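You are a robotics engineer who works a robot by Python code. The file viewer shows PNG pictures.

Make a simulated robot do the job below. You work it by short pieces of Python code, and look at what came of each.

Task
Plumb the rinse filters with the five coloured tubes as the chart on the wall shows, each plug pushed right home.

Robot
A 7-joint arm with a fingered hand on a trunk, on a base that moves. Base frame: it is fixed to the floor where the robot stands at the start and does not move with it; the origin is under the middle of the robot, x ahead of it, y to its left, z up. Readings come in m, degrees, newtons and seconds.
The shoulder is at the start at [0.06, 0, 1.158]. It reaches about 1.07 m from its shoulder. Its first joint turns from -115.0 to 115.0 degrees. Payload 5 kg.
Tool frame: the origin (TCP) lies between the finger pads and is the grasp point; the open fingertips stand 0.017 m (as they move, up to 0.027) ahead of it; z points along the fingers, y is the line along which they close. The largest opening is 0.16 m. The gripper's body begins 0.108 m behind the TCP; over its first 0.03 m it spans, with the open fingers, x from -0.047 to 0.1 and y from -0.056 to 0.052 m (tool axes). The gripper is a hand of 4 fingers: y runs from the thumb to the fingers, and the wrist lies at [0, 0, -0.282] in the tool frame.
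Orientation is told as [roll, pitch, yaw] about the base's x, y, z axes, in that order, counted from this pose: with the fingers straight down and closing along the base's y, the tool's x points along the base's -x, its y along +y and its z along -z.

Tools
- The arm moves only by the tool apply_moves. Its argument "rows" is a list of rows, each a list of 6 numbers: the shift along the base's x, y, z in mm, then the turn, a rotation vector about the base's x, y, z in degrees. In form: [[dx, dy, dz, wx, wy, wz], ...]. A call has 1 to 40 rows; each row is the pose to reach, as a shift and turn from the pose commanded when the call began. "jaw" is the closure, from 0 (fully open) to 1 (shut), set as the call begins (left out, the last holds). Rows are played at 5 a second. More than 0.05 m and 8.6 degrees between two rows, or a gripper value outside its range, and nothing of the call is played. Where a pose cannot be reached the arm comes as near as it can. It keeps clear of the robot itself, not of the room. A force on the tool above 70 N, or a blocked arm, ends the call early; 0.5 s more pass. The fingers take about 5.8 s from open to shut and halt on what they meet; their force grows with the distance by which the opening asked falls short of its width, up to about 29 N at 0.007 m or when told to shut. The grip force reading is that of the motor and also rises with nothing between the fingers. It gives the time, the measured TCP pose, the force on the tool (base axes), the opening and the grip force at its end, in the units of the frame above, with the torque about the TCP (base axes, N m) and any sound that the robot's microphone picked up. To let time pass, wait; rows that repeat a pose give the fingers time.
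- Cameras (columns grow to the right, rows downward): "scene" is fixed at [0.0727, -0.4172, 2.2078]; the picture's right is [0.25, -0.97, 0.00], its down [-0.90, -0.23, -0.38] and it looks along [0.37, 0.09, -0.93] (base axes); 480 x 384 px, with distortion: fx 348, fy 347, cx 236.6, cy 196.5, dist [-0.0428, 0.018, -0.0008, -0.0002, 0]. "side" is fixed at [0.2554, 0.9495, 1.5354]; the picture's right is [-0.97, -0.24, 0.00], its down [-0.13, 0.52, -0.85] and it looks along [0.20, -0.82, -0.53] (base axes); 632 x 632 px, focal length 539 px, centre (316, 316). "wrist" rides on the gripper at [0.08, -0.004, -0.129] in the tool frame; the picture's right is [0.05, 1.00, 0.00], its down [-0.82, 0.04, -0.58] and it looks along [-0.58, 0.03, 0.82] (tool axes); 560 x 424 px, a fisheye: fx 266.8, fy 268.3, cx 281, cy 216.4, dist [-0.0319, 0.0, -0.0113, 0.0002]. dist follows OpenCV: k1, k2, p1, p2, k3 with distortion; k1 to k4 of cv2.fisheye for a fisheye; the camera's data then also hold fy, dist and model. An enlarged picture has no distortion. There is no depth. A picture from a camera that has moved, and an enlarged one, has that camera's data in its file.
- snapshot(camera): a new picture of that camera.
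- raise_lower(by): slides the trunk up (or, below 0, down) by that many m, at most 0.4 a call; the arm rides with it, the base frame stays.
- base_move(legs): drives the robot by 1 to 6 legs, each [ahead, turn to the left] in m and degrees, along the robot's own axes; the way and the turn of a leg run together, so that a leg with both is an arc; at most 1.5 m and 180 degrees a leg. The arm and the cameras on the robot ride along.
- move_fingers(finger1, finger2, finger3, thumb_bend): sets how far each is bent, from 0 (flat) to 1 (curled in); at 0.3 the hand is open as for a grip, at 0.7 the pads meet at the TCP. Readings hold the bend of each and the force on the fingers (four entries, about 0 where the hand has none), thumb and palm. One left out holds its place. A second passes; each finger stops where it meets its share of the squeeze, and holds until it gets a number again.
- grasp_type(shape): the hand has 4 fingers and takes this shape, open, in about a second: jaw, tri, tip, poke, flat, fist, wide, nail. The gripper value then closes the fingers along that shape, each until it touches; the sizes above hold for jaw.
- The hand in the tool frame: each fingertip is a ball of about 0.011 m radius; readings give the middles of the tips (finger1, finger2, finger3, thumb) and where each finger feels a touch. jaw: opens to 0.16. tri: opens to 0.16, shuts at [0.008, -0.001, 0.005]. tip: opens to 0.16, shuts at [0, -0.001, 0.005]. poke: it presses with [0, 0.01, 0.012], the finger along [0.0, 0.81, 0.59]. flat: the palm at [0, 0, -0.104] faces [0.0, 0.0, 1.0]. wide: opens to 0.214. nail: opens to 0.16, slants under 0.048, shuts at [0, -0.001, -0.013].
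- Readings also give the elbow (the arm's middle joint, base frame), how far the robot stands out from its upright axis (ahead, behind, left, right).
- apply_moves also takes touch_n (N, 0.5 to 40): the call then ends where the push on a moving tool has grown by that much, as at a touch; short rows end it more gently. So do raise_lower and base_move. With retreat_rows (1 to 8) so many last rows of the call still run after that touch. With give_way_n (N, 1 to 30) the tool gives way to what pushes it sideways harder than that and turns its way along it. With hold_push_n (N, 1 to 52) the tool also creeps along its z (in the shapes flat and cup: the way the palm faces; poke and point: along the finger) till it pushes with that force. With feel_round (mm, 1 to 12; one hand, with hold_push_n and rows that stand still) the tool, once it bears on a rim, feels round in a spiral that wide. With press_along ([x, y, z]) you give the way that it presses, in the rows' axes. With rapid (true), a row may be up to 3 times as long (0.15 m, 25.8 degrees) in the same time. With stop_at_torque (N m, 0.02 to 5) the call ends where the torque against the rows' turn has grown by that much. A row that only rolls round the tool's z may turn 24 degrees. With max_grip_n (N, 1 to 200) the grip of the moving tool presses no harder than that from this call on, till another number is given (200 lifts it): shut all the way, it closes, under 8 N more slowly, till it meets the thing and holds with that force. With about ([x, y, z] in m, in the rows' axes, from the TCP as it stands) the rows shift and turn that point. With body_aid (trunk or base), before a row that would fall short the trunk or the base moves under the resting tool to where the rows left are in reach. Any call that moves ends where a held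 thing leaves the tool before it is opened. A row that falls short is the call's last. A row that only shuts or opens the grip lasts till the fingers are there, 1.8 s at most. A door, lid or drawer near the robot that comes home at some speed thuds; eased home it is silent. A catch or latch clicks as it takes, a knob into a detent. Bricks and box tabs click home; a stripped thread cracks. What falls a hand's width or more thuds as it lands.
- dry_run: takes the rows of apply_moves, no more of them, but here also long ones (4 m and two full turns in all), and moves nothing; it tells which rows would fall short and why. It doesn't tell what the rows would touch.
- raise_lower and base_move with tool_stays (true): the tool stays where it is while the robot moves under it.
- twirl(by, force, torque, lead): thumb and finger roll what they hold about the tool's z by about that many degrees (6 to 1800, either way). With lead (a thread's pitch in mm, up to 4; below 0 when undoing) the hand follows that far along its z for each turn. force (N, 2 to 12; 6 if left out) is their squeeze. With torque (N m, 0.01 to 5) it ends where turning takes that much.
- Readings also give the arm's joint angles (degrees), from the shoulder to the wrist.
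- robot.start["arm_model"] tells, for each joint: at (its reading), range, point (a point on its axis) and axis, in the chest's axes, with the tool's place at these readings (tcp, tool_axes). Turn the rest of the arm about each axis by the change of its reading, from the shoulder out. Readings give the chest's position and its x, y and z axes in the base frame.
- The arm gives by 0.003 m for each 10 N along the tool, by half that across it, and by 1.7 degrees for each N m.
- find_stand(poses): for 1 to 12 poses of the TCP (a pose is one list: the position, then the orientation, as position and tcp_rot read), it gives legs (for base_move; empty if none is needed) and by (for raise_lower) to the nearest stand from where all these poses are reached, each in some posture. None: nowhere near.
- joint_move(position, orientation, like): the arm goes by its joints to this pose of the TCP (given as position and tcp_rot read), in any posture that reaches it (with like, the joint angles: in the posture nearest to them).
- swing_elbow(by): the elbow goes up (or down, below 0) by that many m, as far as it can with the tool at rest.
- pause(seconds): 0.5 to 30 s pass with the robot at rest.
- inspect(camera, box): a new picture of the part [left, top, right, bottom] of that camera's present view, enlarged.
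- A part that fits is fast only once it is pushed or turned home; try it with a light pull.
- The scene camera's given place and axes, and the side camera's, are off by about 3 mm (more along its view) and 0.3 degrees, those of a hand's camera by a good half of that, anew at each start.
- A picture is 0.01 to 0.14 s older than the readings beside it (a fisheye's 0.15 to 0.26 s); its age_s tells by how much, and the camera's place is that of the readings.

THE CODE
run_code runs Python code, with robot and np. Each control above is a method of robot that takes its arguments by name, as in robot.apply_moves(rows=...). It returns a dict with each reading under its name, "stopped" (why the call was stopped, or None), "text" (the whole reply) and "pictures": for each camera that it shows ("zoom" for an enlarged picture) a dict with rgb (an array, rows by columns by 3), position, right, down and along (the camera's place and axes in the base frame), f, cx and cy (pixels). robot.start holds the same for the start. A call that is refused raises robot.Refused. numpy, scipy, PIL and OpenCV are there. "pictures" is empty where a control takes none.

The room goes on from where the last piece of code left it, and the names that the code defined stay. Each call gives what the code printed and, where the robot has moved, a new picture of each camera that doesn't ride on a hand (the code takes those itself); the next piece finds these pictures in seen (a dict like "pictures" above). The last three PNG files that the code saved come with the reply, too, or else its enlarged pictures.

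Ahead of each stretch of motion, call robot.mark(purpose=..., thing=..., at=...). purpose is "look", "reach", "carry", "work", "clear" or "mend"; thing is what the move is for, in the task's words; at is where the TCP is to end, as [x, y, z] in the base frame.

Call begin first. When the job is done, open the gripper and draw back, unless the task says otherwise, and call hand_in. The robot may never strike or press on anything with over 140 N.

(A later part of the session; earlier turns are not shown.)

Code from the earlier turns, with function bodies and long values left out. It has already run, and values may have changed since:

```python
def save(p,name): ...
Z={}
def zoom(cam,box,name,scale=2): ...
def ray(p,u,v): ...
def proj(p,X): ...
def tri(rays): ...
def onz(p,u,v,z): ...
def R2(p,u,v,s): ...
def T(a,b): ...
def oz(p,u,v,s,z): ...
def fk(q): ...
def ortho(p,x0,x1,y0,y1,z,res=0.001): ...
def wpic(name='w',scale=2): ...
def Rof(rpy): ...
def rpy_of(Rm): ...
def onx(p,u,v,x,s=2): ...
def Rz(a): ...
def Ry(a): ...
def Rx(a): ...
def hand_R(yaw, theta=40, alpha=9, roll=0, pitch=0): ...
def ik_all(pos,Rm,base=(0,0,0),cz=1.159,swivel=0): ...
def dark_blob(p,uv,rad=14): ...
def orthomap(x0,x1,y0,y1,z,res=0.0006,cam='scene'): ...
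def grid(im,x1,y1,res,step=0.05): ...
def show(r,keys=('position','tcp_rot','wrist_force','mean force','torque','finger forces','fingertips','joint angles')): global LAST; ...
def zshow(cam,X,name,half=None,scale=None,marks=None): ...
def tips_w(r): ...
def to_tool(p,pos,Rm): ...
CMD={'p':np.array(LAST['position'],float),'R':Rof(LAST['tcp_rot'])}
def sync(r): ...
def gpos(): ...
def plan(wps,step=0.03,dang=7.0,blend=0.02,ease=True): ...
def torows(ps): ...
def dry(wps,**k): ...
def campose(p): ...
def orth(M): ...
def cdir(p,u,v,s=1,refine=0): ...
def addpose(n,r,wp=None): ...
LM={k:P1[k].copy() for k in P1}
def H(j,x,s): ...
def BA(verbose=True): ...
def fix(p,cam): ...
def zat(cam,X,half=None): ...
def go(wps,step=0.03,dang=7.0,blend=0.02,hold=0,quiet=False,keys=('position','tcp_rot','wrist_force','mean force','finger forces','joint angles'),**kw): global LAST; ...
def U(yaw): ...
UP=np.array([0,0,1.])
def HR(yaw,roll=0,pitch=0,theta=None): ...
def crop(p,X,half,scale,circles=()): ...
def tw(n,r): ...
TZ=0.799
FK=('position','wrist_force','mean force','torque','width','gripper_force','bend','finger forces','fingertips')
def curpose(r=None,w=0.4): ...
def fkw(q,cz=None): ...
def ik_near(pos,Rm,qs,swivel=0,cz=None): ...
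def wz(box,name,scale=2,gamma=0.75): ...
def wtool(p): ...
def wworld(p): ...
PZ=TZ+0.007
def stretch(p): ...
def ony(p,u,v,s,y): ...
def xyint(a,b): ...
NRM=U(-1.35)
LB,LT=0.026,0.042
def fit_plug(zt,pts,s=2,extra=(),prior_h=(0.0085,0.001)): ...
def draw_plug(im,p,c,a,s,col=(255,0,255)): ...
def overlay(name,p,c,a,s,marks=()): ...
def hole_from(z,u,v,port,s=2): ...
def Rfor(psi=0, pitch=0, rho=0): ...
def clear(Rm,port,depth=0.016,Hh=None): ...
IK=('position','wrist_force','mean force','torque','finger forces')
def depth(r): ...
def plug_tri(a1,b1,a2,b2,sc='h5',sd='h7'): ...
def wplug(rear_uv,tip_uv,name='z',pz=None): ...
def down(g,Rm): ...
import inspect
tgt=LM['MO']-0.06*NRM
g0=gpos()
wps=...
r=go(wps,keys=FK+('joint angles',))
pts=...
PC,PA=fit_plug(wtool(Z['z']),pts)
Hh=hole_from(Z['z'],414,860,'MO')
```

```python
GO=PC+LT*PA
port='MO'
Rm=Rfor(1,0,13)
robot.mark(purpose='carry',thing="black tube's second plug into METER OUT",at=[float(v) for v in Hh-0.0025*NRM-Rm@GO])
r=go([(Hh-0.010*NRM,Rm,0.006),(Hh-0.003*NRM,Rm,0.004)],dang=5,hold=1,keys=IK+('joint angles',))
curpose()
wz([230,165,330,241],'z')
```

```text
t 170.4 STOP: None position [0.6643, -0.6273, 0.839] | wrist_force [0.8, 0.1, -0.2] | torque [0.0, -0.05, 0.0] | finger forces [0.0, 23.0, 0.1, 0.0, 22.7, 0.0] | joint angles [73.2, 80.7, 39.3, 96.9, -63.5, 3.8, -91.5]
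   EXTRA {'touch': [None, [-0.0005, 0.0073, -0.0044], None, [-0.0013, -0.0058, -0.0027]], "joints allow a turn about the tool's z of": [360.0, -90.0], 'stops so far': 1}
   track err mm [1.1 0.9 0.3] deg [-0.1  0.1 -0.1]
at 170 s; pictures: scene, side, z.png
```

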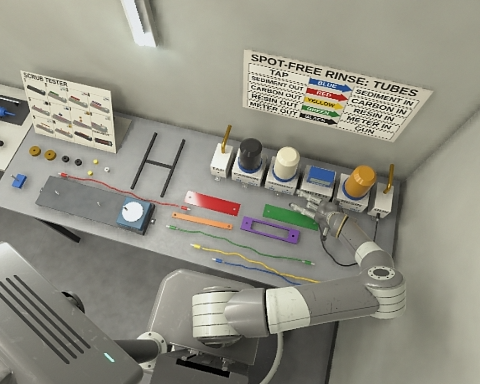

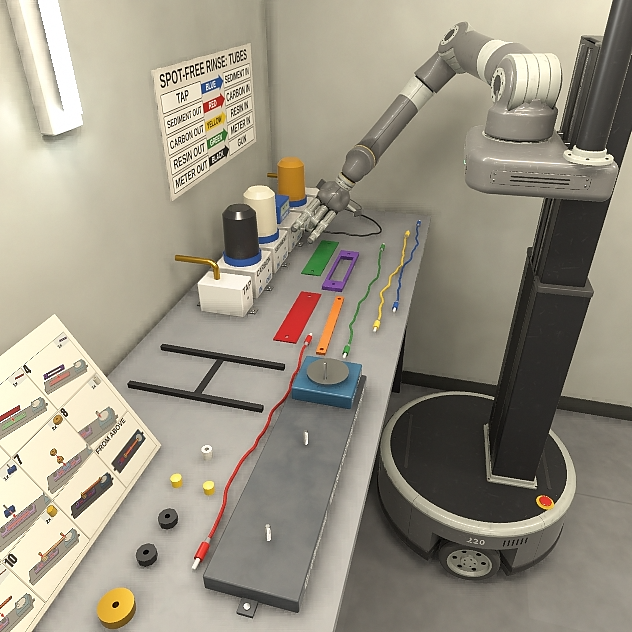

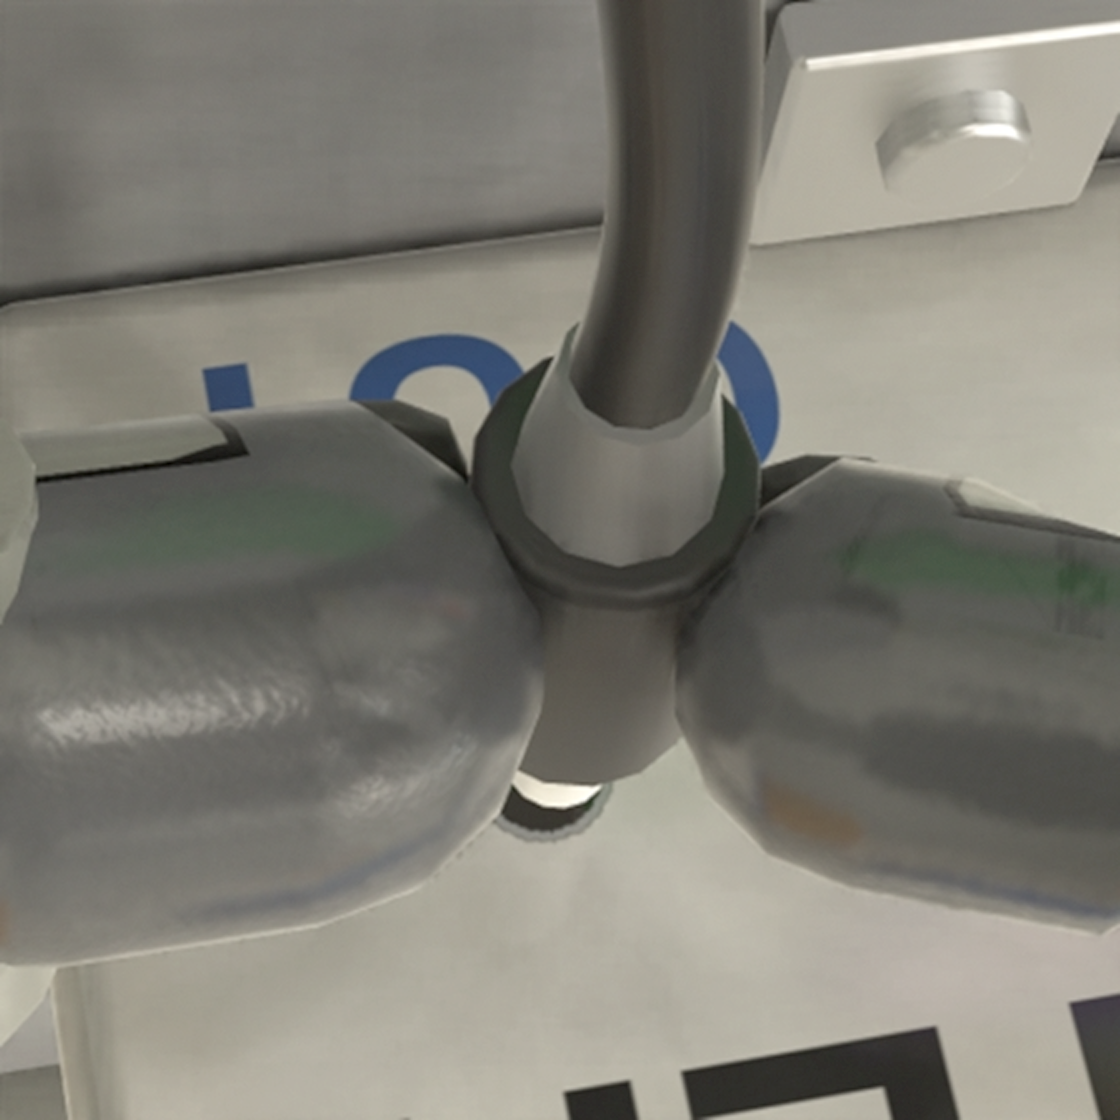

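```python
def off(u,v):
    z=Z['z']; H2=hole_from(z,u,v,port)
    d=H2-gpos(); L=np.cross(UP,NRM)
    print('H2',H2,'hole - tip: fwd,left,up mm',1000*np.array([d@NRM,d@L,d@UP]))
    return H2
H2=off(547,781)
print(Hh)
```

```text
H2 [ 0.6964 -0.6289  0.8409] hole - tip: fwd,left,up mm [ 2.5536 -0.4518 -0.0133]
[ 0.6964 -0.6288  0.8408]
at 170 s; pictures: none, as the robot has not moved
```

```python
Hh=(H2+Hh)/2
robot.mark(purpose='work',thing="push black tube's plug home in METER OUT",at=[float(v) for v in Hh+0.016*NRM-Rm@GO])
r=go([(Hh-0.001*NRM,Rm,0.002),(Hh+0.012*NRM,Rm,0.002)],hold=1,keys=IK,touch_n=9); print(depth(r))
if not r['stopped']:
    r=go([(Hh+0.019*NRM,Rm,0.0015)],hold=1,keys=IK); print(depth(r)); print([l for l in r['text'].split('\n') if 'heard' in l])
wz([230,165,330,241],'z')
```

```text
t 172.6 STOP: None position [0.6775, -0.6286, 0.8392] | wrist_force [-5.6, 0.2, -1.7] | torque [-0.01, -0.02, 0.03] | finger forces [0.0, 23.8, 0.1, 0.0, 22.7, 0.1]
   EXTRA {'touch': [None, [0.0001, 0.0079, -0.0037], None, [-0.0013, -0.0062, -0.0032]], "joints allow a turn about the tool's z of": [360.0, -90.0], 'stops so far': 1}
   track err mm [-0.7 -0.   0.4] deg [-0.2  0.2 -0.1]
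11.4
t 174.4 STOP: None position [0.6808, -0.6293, 0.8376] | wrist_force [-12.7, 2.6, -2.0] | torque [0.01, -0.05, -0.03] | finger forces [0.1, 25.2, 0.0, 0.0, 23.4, 0.0]
   EXTRA {'touch': [None, [0.0001, 0.0077, -0.0025], None, [-0.0008, -0.0058, -0.0025]], "joints allow a turn about the tool's z of": [360.0, -90.0], 'stops so far': 1}
   track err mm [-4.4 -0.6 -1.2] deg [-0.   0.2 -0. ]
14.7
[]
at 174 s; pictures: scene, side, z.png
```

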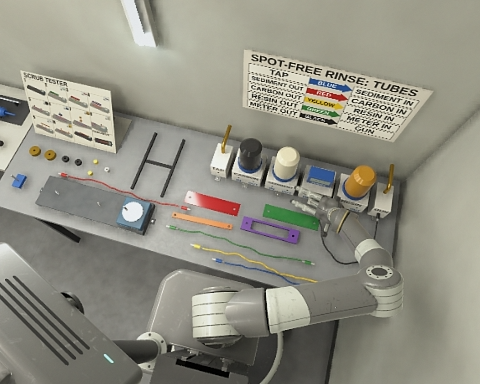

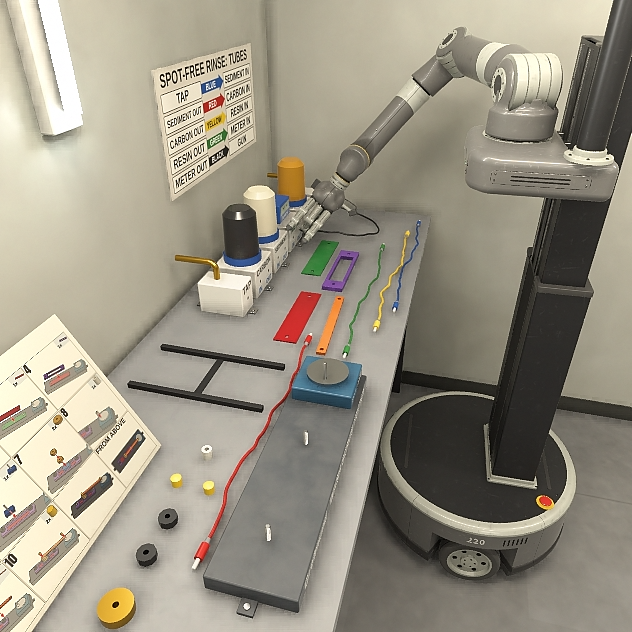

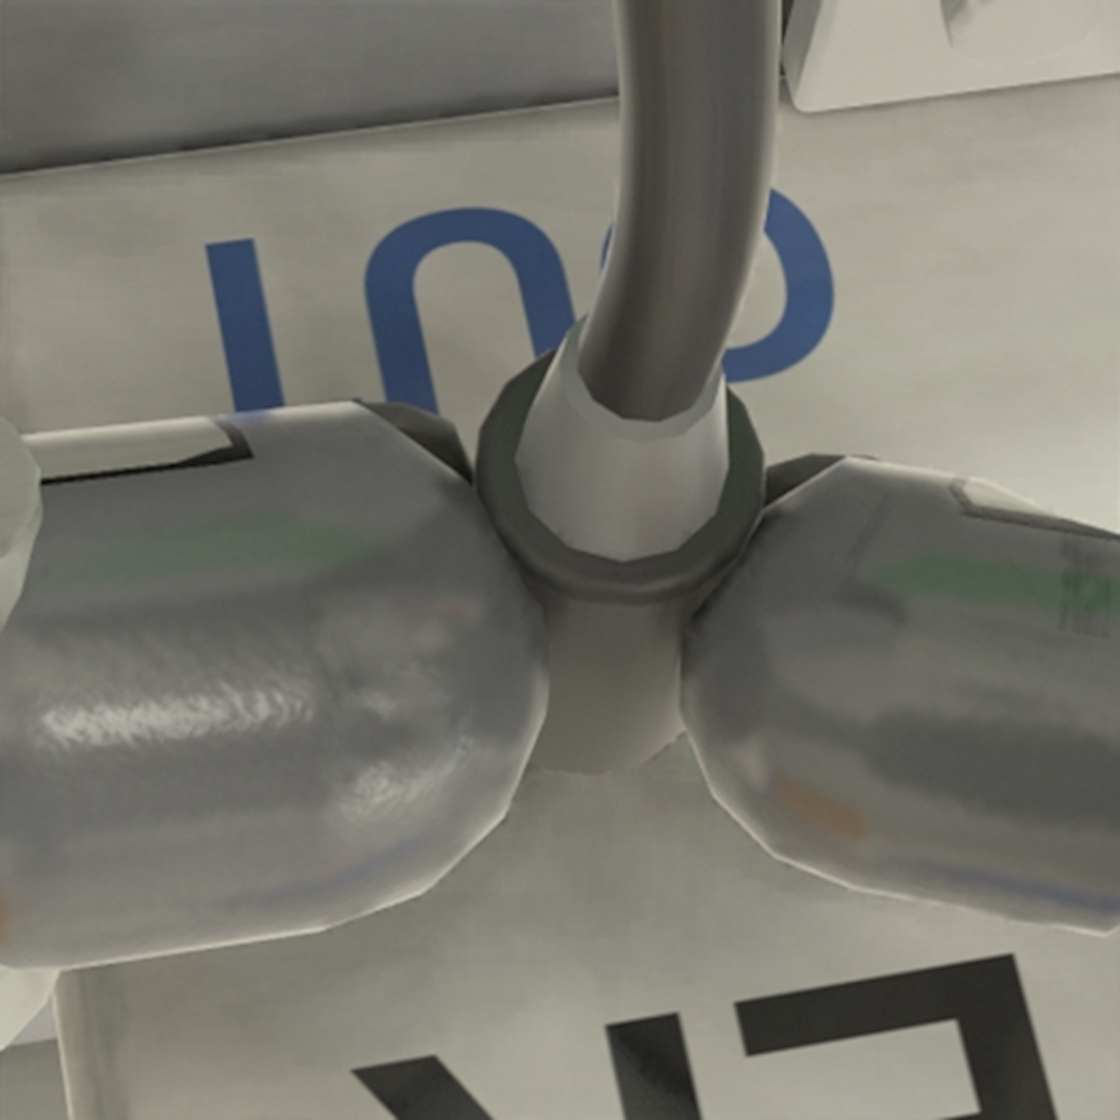

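```python
r=go([(Hh+0.024*NRM,Rm,0.00125)],hold=1,keys=IK); print(depth(r)); print(r['text'][:900])
wz([230,165,330,241],'z')
```

```text
t 175.7 STOP: None position [0.6856, -0.6293, 0.8383] | wrist_force [-10.3, 0.9, 0.8] | torque [0.04, -0.01, -0.03] | finger forces [0.0, 25.4, 0.0, 0.0, 24.5, 0.0]
   EXTRA {'touch': [None, [0.0007, 0.0083, -0.0019], None, [0.0003, -0.0067, -0.0019]], "joints allow a turn about the tool's z of": [360.0, -90.0], 'stops so far': 1}
   track err mm [-4.6 -0.5 -0.5] deg [-0.1  0.2 -0.1]
19.5
clock: 175.7
position: [0.6856, -0.6293, 0.8383]
tcp_rot: [15.4, -32.7, -7.3]
wrist_force: [-10.3, 0.9, 0.8]
torque: [0.04, -0.01, -0.03]
width: 0.1226
gripper_force: 25.0
shape: fingers
bend: [0.05, 0.73, 0.0, 0.86]
finger forces: [0.0, 25.4, 0.0, 0.0, 24.5, 0.0]
fingertips: [[0.0304, 0.1198, -0.01], [-0.0003, 0.014, -0.0119], [-0.0297, 0.1296, -0.0194], [0.0, -0.014, -0.0138]]
touch: [-, [0.0007, 0.0083, -0.0019], -, [0.0003, -0.0067, -0.0019]]
joint angles: [72.2, 82.9, 41.6, 93.3, -63.9, 7.4, -93.2]
elbow: [0.2637, -0.7203, 1.3559]
joints allow a turn about the tool's z of: [360.0, -90.0]
trunk travel left (down, up): [-0.947, 0.043]
robot x, y, heading: [0.0552, -0.3629, 0.8]
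stands out: [0.657, 0.302, 0.345, 0.437]
chest position: [0.0537, -0.3618, 1.3383]
chest axes: [[0.9998, 0.0204, 0.0007], [-0.0204, 0.9998, 0.0], [-0.0007, 0.0, 1.0]]
stops so far: 1
at 176 s; pictures: scene, side, z.png
```

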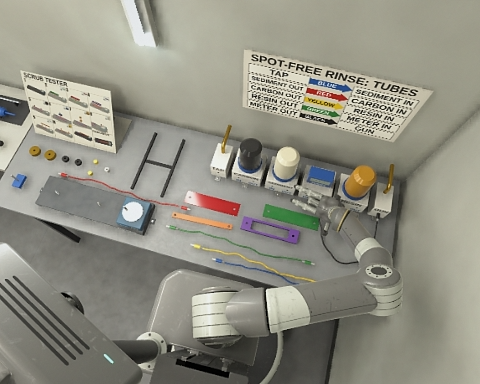

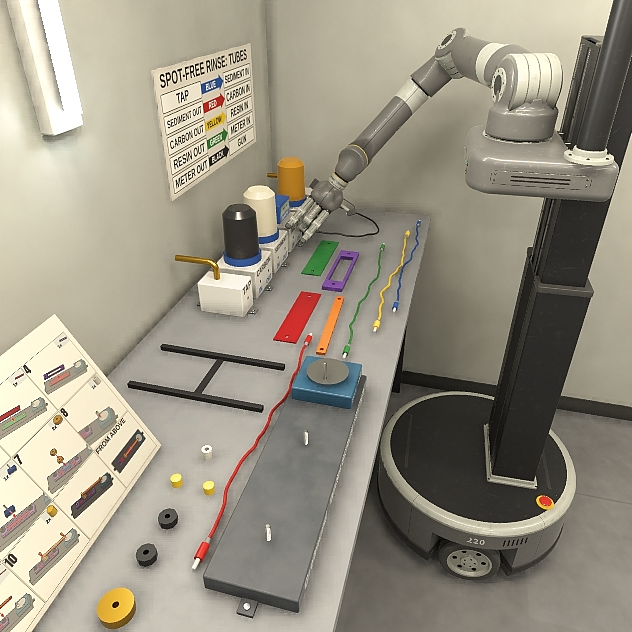

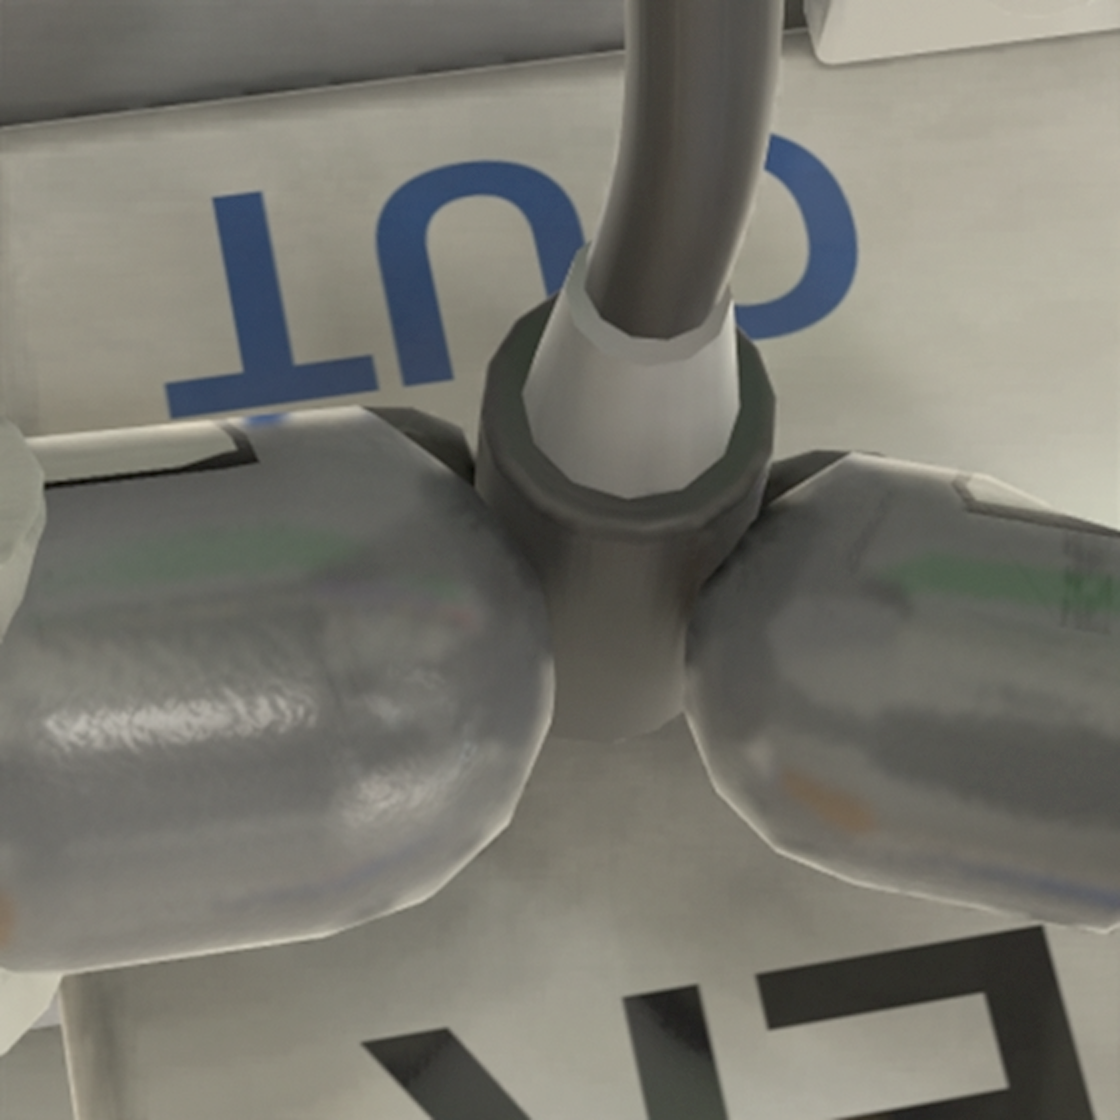

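```python
curpose(r)
pts={'rear':[(482,400),(490,360),(513,320),(548,297),(740,330),(765,365),(776,405),(630,535),(570,522),(700,520)],'front':[(556,736),(600,741),(640,735),(680,716)],'pin':[]}
c2,a2=fit_plug(wtool(Z['z']),pts,prior_h=(0.008,0.002))
pm=np.array(r['position']); Rr=Rof(r['tcp_rot'])
print('rear world', pm+Rr@c2, 'depth mm', 1000*((pm+Rr@c2-Hh)@NRM+LT))
zshow('side',LM['MO'],'h6',half=20)
```

```text
plug rear fwd,left,up mm / yaw,pitch [ -8.    3.8 -10.3  -0.5   4.9] +- [0.6 0.1 0.3 0.4 0.3] rms 0.49
rear world [ 0.6706 -0.6288  0.8383] depth mm 16.253011042783687
at 176 s; pictures: h6.png
```

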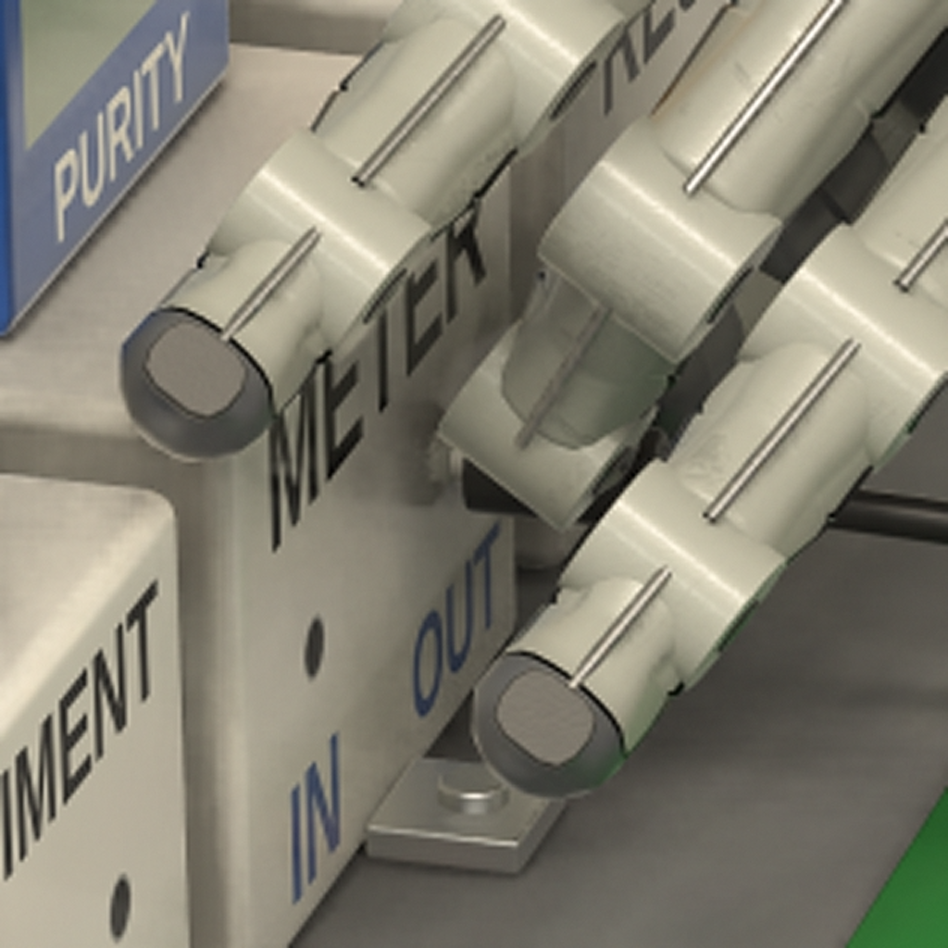

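```python
GOP=np.array([0,-0.001,-0.013])
def heard(r): return [l for l in r['text'].split('\n') if 'heard' in l or 'sound' in l]
def regrip(rear,Rp,back=0.0):
    global GO
    GO=GOP.copy()
    g=gpos(); b=rear-0.0088*NRM
    wp=[]
    if back: wp.append((g-back*NRM,None,back/2))
    wp+= [(g-back*NRM-0.0003*NRM,None,0.00015),(b+0.004*UP,Rp,0.005),(b,Rp,0.003)]
    r=go(wp,blend=0.0005,jaw=0.885,keys=IK+('bend',))
    return b
rear=np.array([0.6706,-0.6288,0.8393])
b=regrip(rear,Rm,back=0.006)
wz([230,165,330,241],'z')
```

```text
t 178.1 STOP: None position [0.6714, -0.6235, 0.8291] | wrist_force [0.7, 0.2, 0.9] | torque [-0.04, 0.02, -0.02] | finger forces [0.1, 0.0, 0.0, 0.0, 0.0, 0.0] | bend [0.05, 0.71, 0.01, 0.56]
   EXTRA {"joints allow a turn about the tool's z of": [360.0, -90.0], 'stops so far': 1}
   track err mm [2.4 1.5 0.1] deg [-0.2  0.   0.1]
at 178 s; pictures: scene, side, z.png
```

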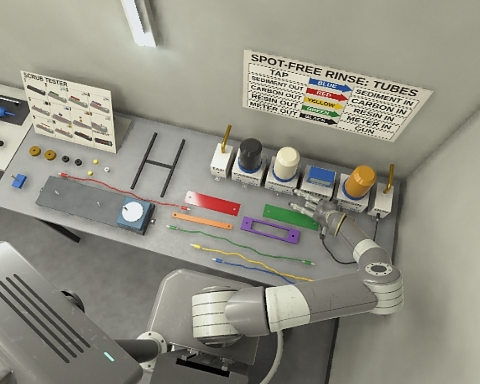

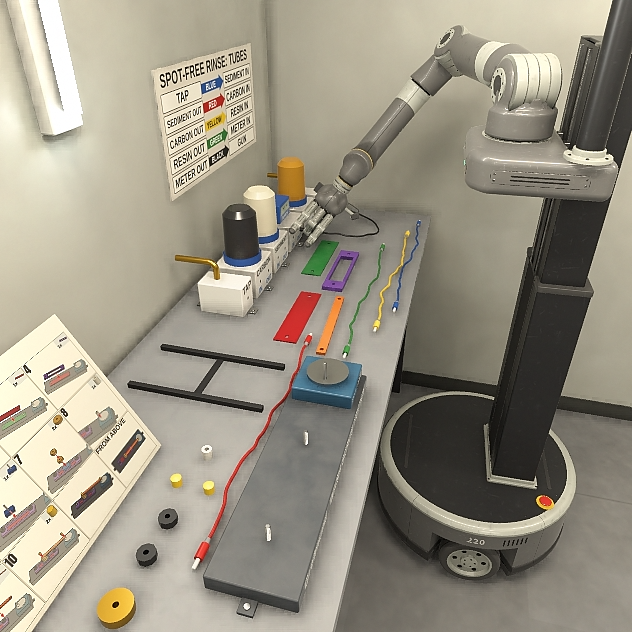

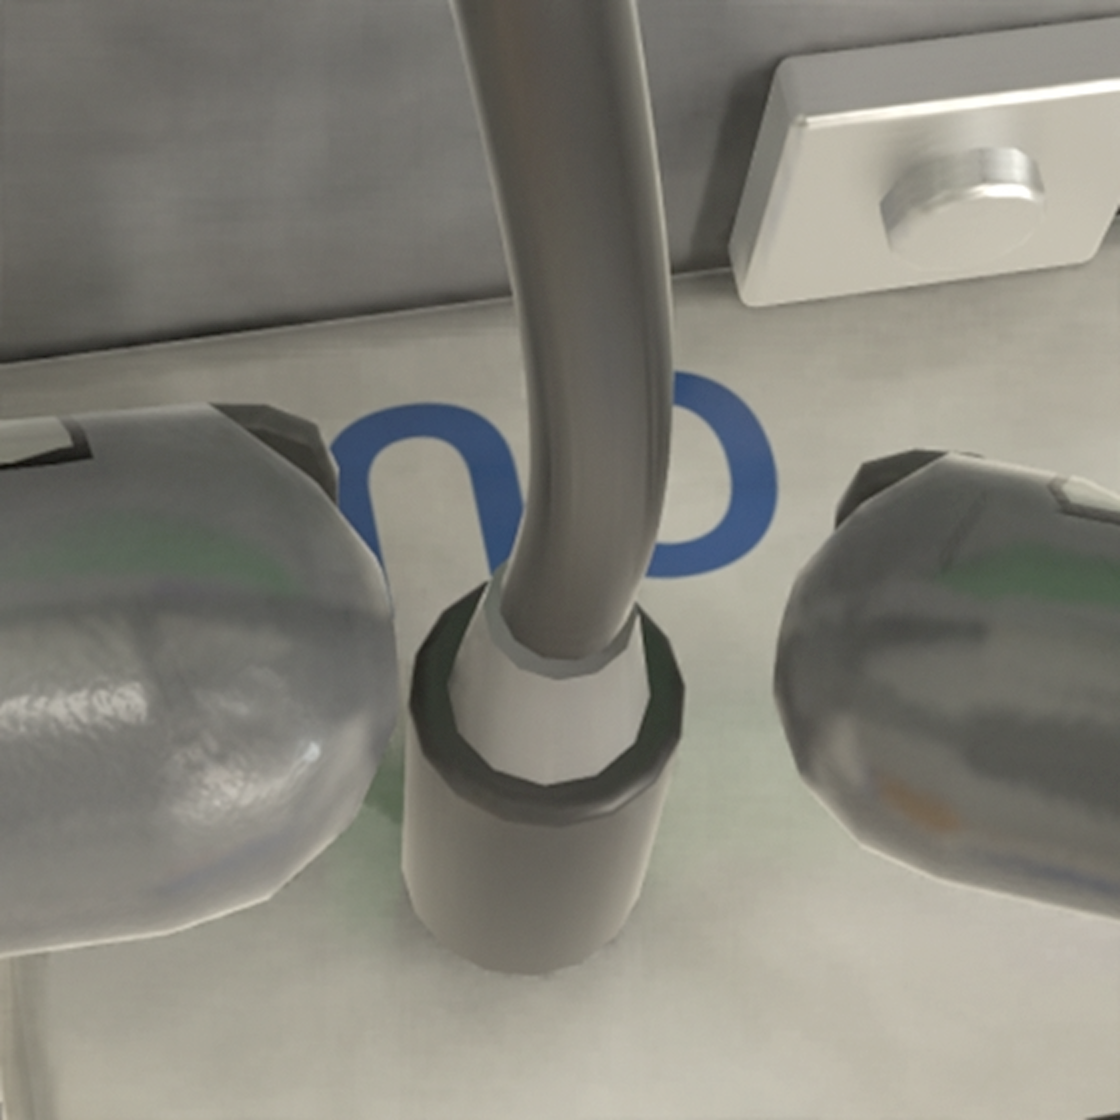

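```python
pts={'rear':[(410,705),(417,655),(445,612),(483,583),(640,603),(672,642),(686,692),(672,745),(555,825),(495,812),(610,815),(420,750)],'front':[(403,870),(418,915),(455,955),(510,973),(555,971),(600,950),(635,905)],'pin':[]}
c2,a2=fit_plug(wtool(Z['z']),pts,prior_h=(0,1))
print(c2,a2, 'point 8.8 behind', c2-0.0088*a2)
```

```text
plug rear fwd,left,up mm / yaw,pitch [ 4.2  0.8  0.2 -1.2  4. ] +- [0.6 0.  0.2 0.2 0.2] rms 0.66
[-0.0035 -0.0022 -0.0095] [-0.8475 -0.0207  0.5304] point 8.8 behind [ 0.004  -0.002  -0.0141]
at 178 s; pictures: none, as the robot has not moved
```

```python
GOP=np.array([0,0.0003,-0.013]); GO=GOP.copy()
b=Hh-0.0378*NRM-0.0013*UP; b[1]-=0.0005
print(gpos(),b)
r=go([(b,None,0.002)],hold=2,jaw=0.97,keys=IK+('bend','fingertips'))
r=go([(b+0.016*NRM,None,0.00125)],hold=1,keys=IK+('bend',)); print(heard(r))
wz([230,165,330,241],'z')
```

```text
[ 0.6618 -0.6273  0.8396] [ 0.6586 -0.6284  0.8395]
t 179.4 STOP: None position [0.6682, -0.6249, 0.8298] | wrist_force [-0.4, -0.2, -0.6] | mean force [-0.78, 0.21, -0.41] | torque [-0.03, 0.03, 0.01] | finger forces [0.1, 10.2, 0.0, 0.0, 9.8, 0.0] | bend [0.07, 0.74, 0.09, 0.86] | fingertips [[0.0296, 0.1182, -0.0088], [0.0007, 0.0121, -0.012], [-0.0309, 0.116, -0.0067], [-0.0001, -0.016, -0.0141]]
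   EXTRA {'touch': [None, [-0.0046, 0.0045, -0.0047], None, [-0.006, -0.0065, -0.0053]], "joints allow a turn about the tool's z of": [360.0, -90.0], 'stops so far': 1}
   track err mm [2.4 1.2 0.9] deg [-0.1  0.1 -0.2]
t 182.7 STOP: None position [0.6735, -0.6241, 0.83] | wrist_force [-22.3, 2.1, -0.8] | torque [0.0, -0.42, 0.49] | finger forces [0.0, 10.7, 5.8, 0.0, 12.5, 0.0] | bend [0.25, 0.74, 0.17, 0.86]
   EXTRA {'touch': [None, [-0.0046, 0.0048, -0.0095], [-0.0358, 0.1004, 0.0004], [-0.0051, -0.0066, -0.0083]], "joints allow a turn about the tool's z of": [360.0, -90.0], 'heard': 'snap', 'stops so far': 1}
   track err mm [-8.3  2.4  1.1] deg [-0.1 -0.3  0.7]
['heard: snap']
at 183 s; pictures: scene, side, z.png
```

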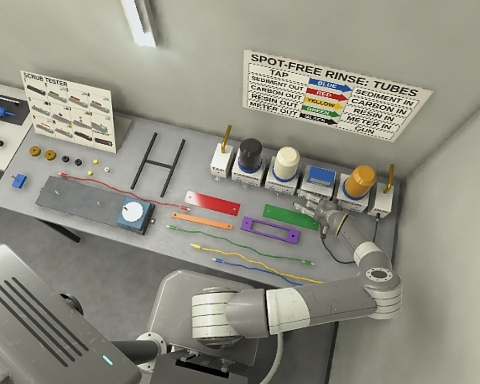

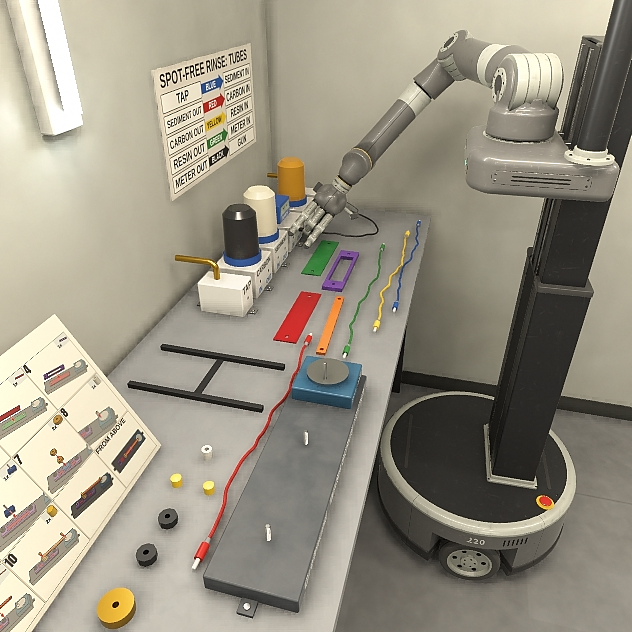

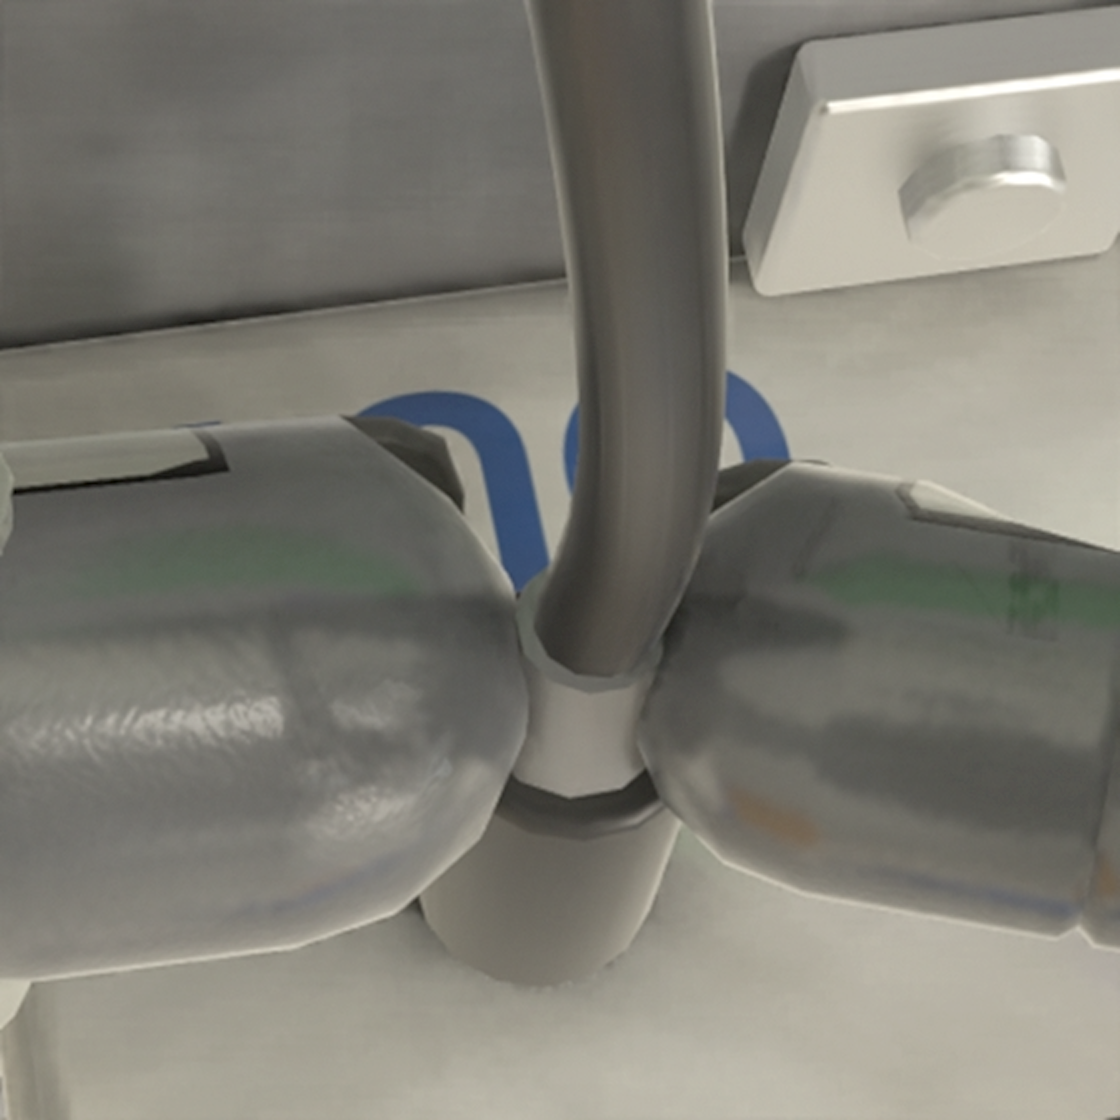

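```python
r=go([(b+0.001*NRM,None,0.004)],hold=1,keys=IK+('bend',))
X=np.array([0.4262,-0.04,PZ])
zshow('side',LM['MO'],'h6',half=20)
zshow('scene',X,'h5'); zshow('side',X,'h7',half=30)
```

```text
t 184.4 STOP: None position [0.6694, -0.6258, 0.8304] | wrist_force [1.5, 1.1, 2.4] | torque [-0.02, 0.01, -0.01] | finger forces [0.1, 1.9, 0.0, 0.0, 0.8, 0.0] | bend [0.1, 0.73, 0.11, 0.6]
   EXTRA {'touch': [None, [-0.0009, 0.004, -0.0113], None, [-0.0009, -0.0036, -0.0103]], "joints allow a turn about the tool's z of": [360.0, -90.0], 'stops so far': 1}
   track err mm [2.6 0.3 1.5] deg [-0.1  0.  -0.1]
at 184 s; pictures: scene, side, h6.png, h5.png, h7.png
```

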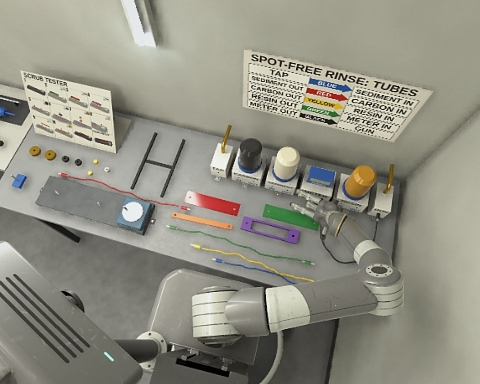

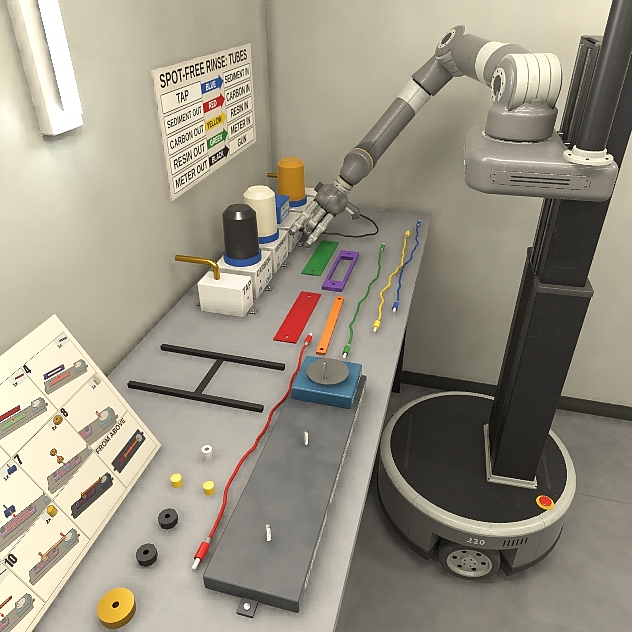

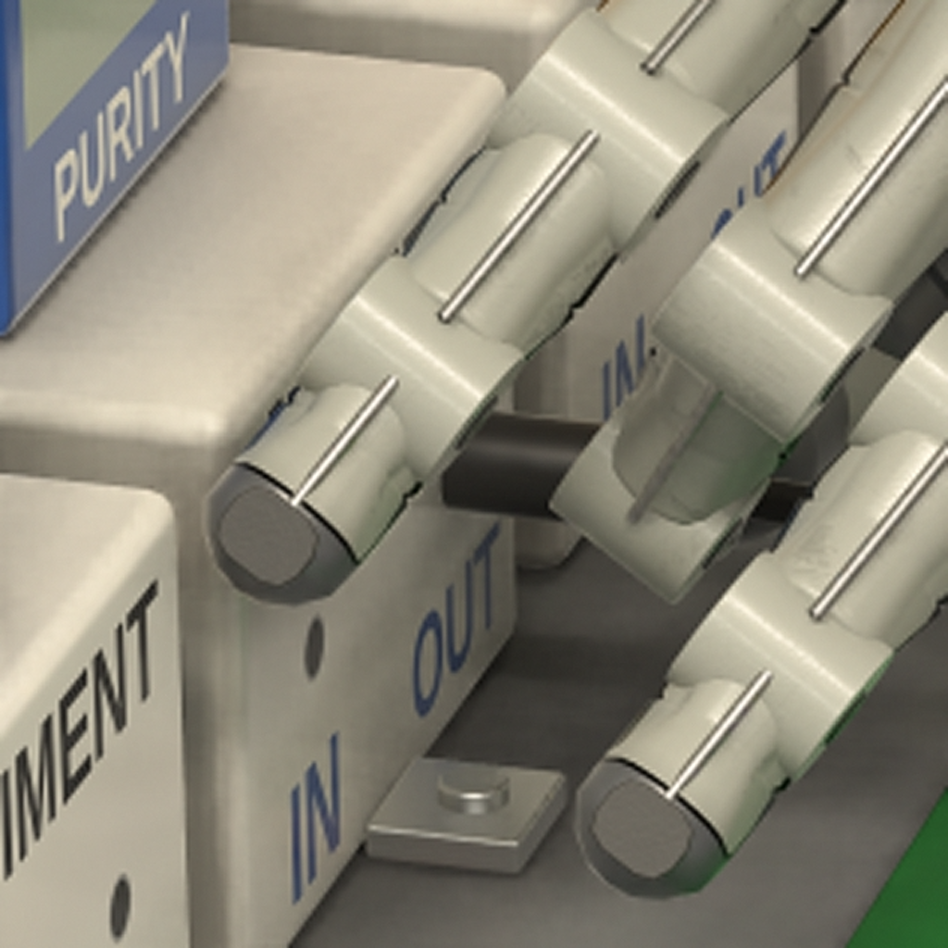

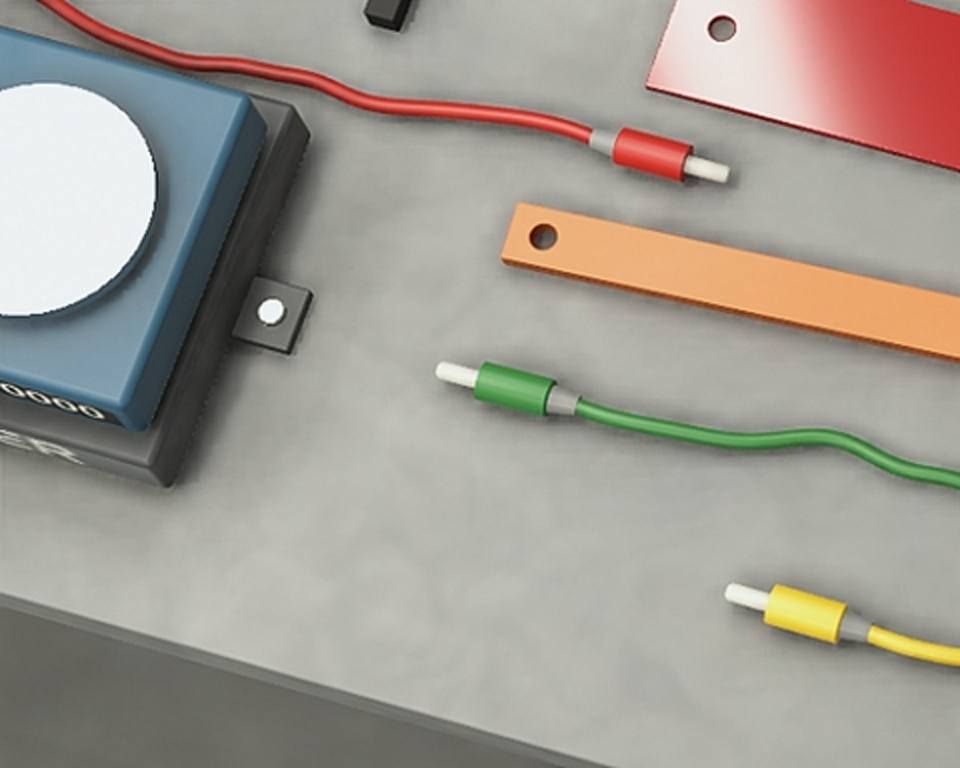

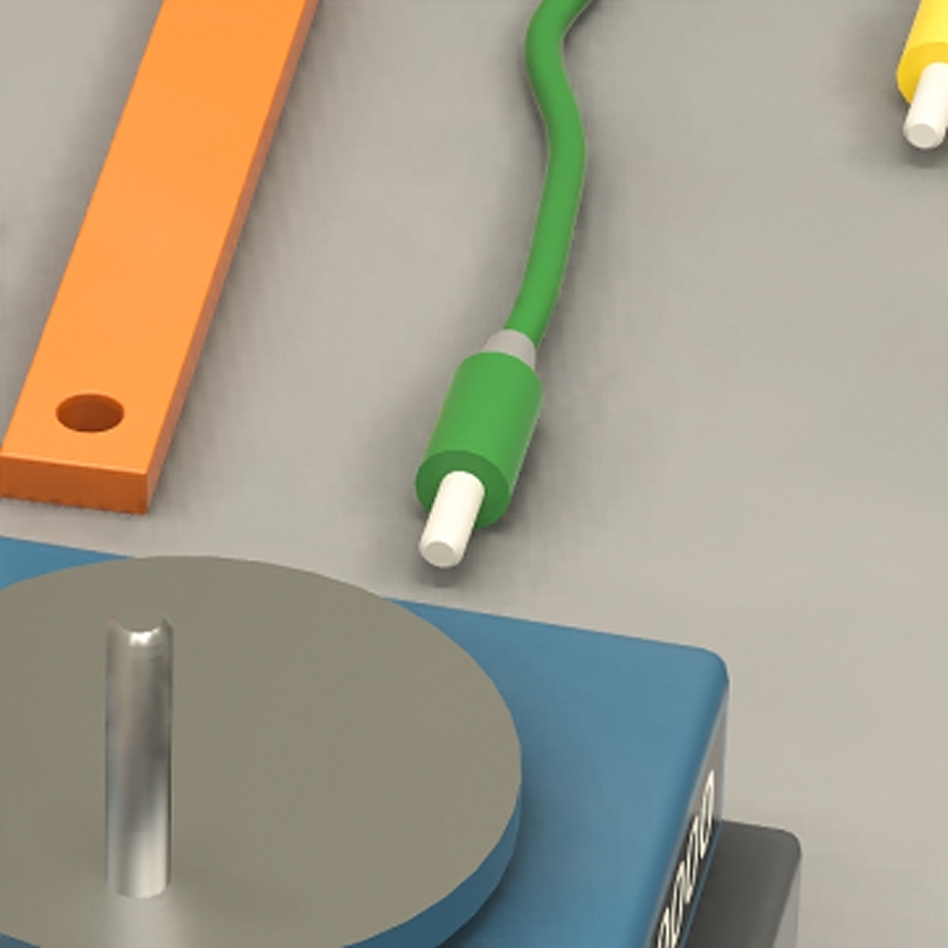

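```python
res=plug_tri((437,370),(440,552),(579,405),(521,345)); print(res)
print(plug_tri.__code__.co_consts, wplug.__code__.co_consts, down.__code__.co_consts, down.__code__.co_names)
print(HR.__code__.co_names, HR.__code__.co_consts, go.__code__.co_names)
```

```text
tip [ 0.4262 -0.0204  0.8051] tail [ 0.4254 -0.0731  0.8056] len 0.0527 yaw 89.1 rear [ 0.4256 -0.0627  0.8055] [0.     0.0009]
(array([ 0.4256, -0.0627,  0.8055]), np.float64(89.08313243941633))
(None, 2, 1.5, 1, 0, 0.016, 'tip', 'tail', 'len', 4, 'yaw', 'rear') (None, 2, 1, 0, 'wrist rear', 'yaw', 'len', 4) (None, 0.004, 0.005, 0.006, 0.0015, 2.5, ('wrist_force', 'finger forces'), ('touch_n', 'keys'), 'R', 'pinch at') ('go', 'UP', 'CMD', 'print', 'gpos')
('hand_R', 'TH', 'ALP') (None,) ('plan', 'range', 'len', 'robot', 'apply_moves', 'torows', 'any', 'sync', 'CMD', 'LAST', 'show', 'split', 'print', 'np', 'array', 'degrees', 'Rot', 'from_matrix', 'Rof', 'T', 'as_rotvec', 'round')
at 184 s; pictures: none, as the robot has not moved
```

```python
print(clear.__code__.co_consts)
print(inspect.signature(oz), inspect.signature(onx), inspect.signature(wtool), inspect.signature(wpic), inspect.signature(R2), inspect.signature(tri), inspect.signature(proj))
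p=Z['h5']
for uv in [(502,258),(960,352),(519,204),(960,295)]: print('bar',oz(p,*uv,2,TZ+0.008))
for uv in [(0,593),(700,765)]: print('edge',oz(p,*uv,2,TZ))
for uv in [(646,87),(960,168)]: print('plate',oz(p,*uv,2,TZ+0.003))
for uv in [(729,174),(616,147),(590,140)]: print('redR',oz(p,*uv,2,PZ))
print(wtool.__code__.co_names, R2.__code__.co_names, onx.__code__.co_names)
```

```text
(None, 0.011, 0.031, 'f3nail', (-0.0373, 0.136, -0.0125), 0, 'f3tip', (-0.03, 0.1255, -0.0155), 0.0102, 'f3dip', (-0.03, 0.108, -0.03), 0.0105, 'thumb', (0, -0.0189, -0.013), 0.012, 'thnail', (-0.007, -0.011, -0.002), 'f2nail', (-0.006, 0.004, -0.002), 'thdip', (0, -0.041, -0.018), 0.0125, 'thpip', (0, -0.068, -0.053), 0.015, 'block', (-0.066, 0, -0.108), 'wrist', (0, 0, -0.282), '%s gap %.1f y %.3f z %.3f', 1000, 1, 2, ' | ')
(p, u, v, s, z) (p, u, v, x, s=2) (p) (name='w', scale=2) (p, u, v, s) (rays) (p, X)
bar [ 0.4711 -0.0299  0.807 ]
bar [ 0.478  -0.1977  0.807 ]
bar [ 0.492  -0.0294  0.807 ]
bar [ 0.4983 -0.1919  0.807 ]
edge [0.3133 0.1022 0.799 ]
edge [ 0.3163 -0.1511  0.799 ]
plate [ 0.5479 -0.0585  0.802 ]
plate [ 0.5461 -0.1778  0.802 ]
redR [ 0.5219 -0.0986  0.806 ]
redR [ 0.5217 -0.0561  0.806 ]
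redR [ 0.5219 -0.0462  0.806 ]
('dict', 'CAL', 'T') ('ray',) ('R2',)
at 184 s; pictures: none, as the robot has not moved
```

```python
rear,yaw=res
GOG=np.array([0,-0.002,-0.0125]); GO=GOG.copy()
g=rear+0.006*U(yaw); g[2]=0.8165
hov=g+0.03*UP+np.array([-0.011,0,0])
g0=gpos()
Rh=HR(yaw+5)
wps=[(g0+0.001*UP,None,0.0005),(g0+0.028*UP-0.008*NRM,None,0.014),(np.array([0.58,-0.54,0.92]),HR(25,0,12),0.04),(np.array([0.47,-0.27,0.925]),HR(70,0,8),0.045),(hov+np.array([0.002,-0.02,0.025]),Rh,0.04),(hov,Rh,0.018)]
dry(wps)
```

```text
every row is in reach
fingertips at the last pose, as now bent (base frame): [[0.303, -0.094, 0.838], [0.401, -0.058, 0.848], [0.3, -0.046, 0.873], [0.43, -0.055, 0.847]]
at 184 s; pictures: scene, side
```

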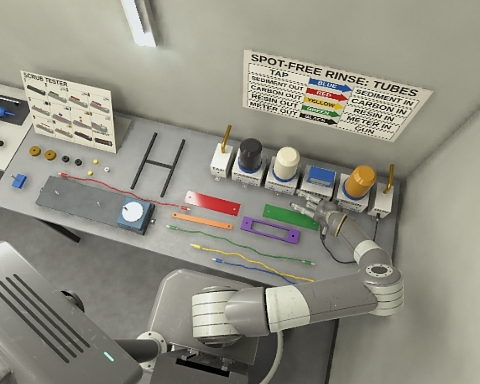

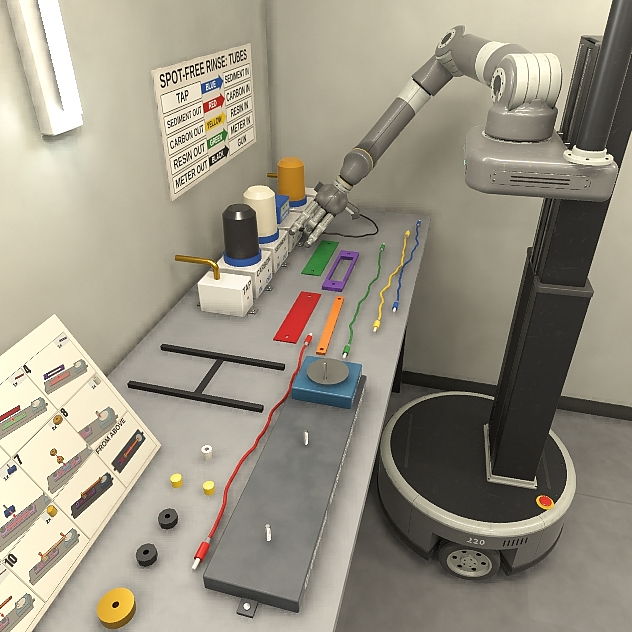

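```python
def tcp_of(p,Rm): return [round(float(v),4) for v in p-Rm@GO]
robot.mark(purpose='clear',thing="black tube in METER OUT",at=tcp_of(wps[1][0],CMD['R']))
r=go(wps[:2],jaw=0.75,blend=0.0005,keys=IK)
robot.mark(purpose='reach',thing="green tube's left plug",at=tcp_of(g,Rh))
r=go(wps[2:],keys=FK+('joint angles',))
curpose()
wz([190,110,370,246],'z'); wpic('w'); zshow('side',g+0.02*UP,'h7',half=40)
```

```text
t 186.9 STOP: None position [0.66, -0.6258, 0.8593] | wrist_force [-1.1, 0.1, -0.2] | torque [0.01, 0.0, 0.02] | finger forces [0.0, 0.0, 0.0, 0.0, 0.1, 0.0]
   EXTRA {"joints allow a turn about the tool's z of": [360.0, -90.0], 'stops so far': 1}
   track err mm [1.2 0.2 2.4] deg [-0.1  0.  -0.2]
t 191.1 STOP: None position [0.4128, -0.0486, 0.8381] | wrist_force [0.4, 0.1, 0.5] | torque [0.01, 0.02, 0.04] | width 0.0388 | gripper_force 0.0 | bend [0.01, 0.64, 0.01, 0.5] | finger forces [0.1, 0.0, 0.0, 0.1, 0.1, 0.0] | fingertips [[0.0301, 0.1244, -0.0151], [0.0, 0.0304, -0.0109], [-0.0302, 0.1246, -0.0153], [0.0005, -0.0332, -0.0138]] | joint angles [34.6, 96.2, 51.9, 118.1, -104.8, 30.1, -114.8]
   EXTRA {"joints allow a turn about the tool's z of": [70.0, -140.0], 'stops so far': 1}
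   track err mm [2.4 1.3 1.4] deg [-0.1  0.2 -0.2]
at 191 s; pictures: scene, side, z.png, w.png, h7.png
```

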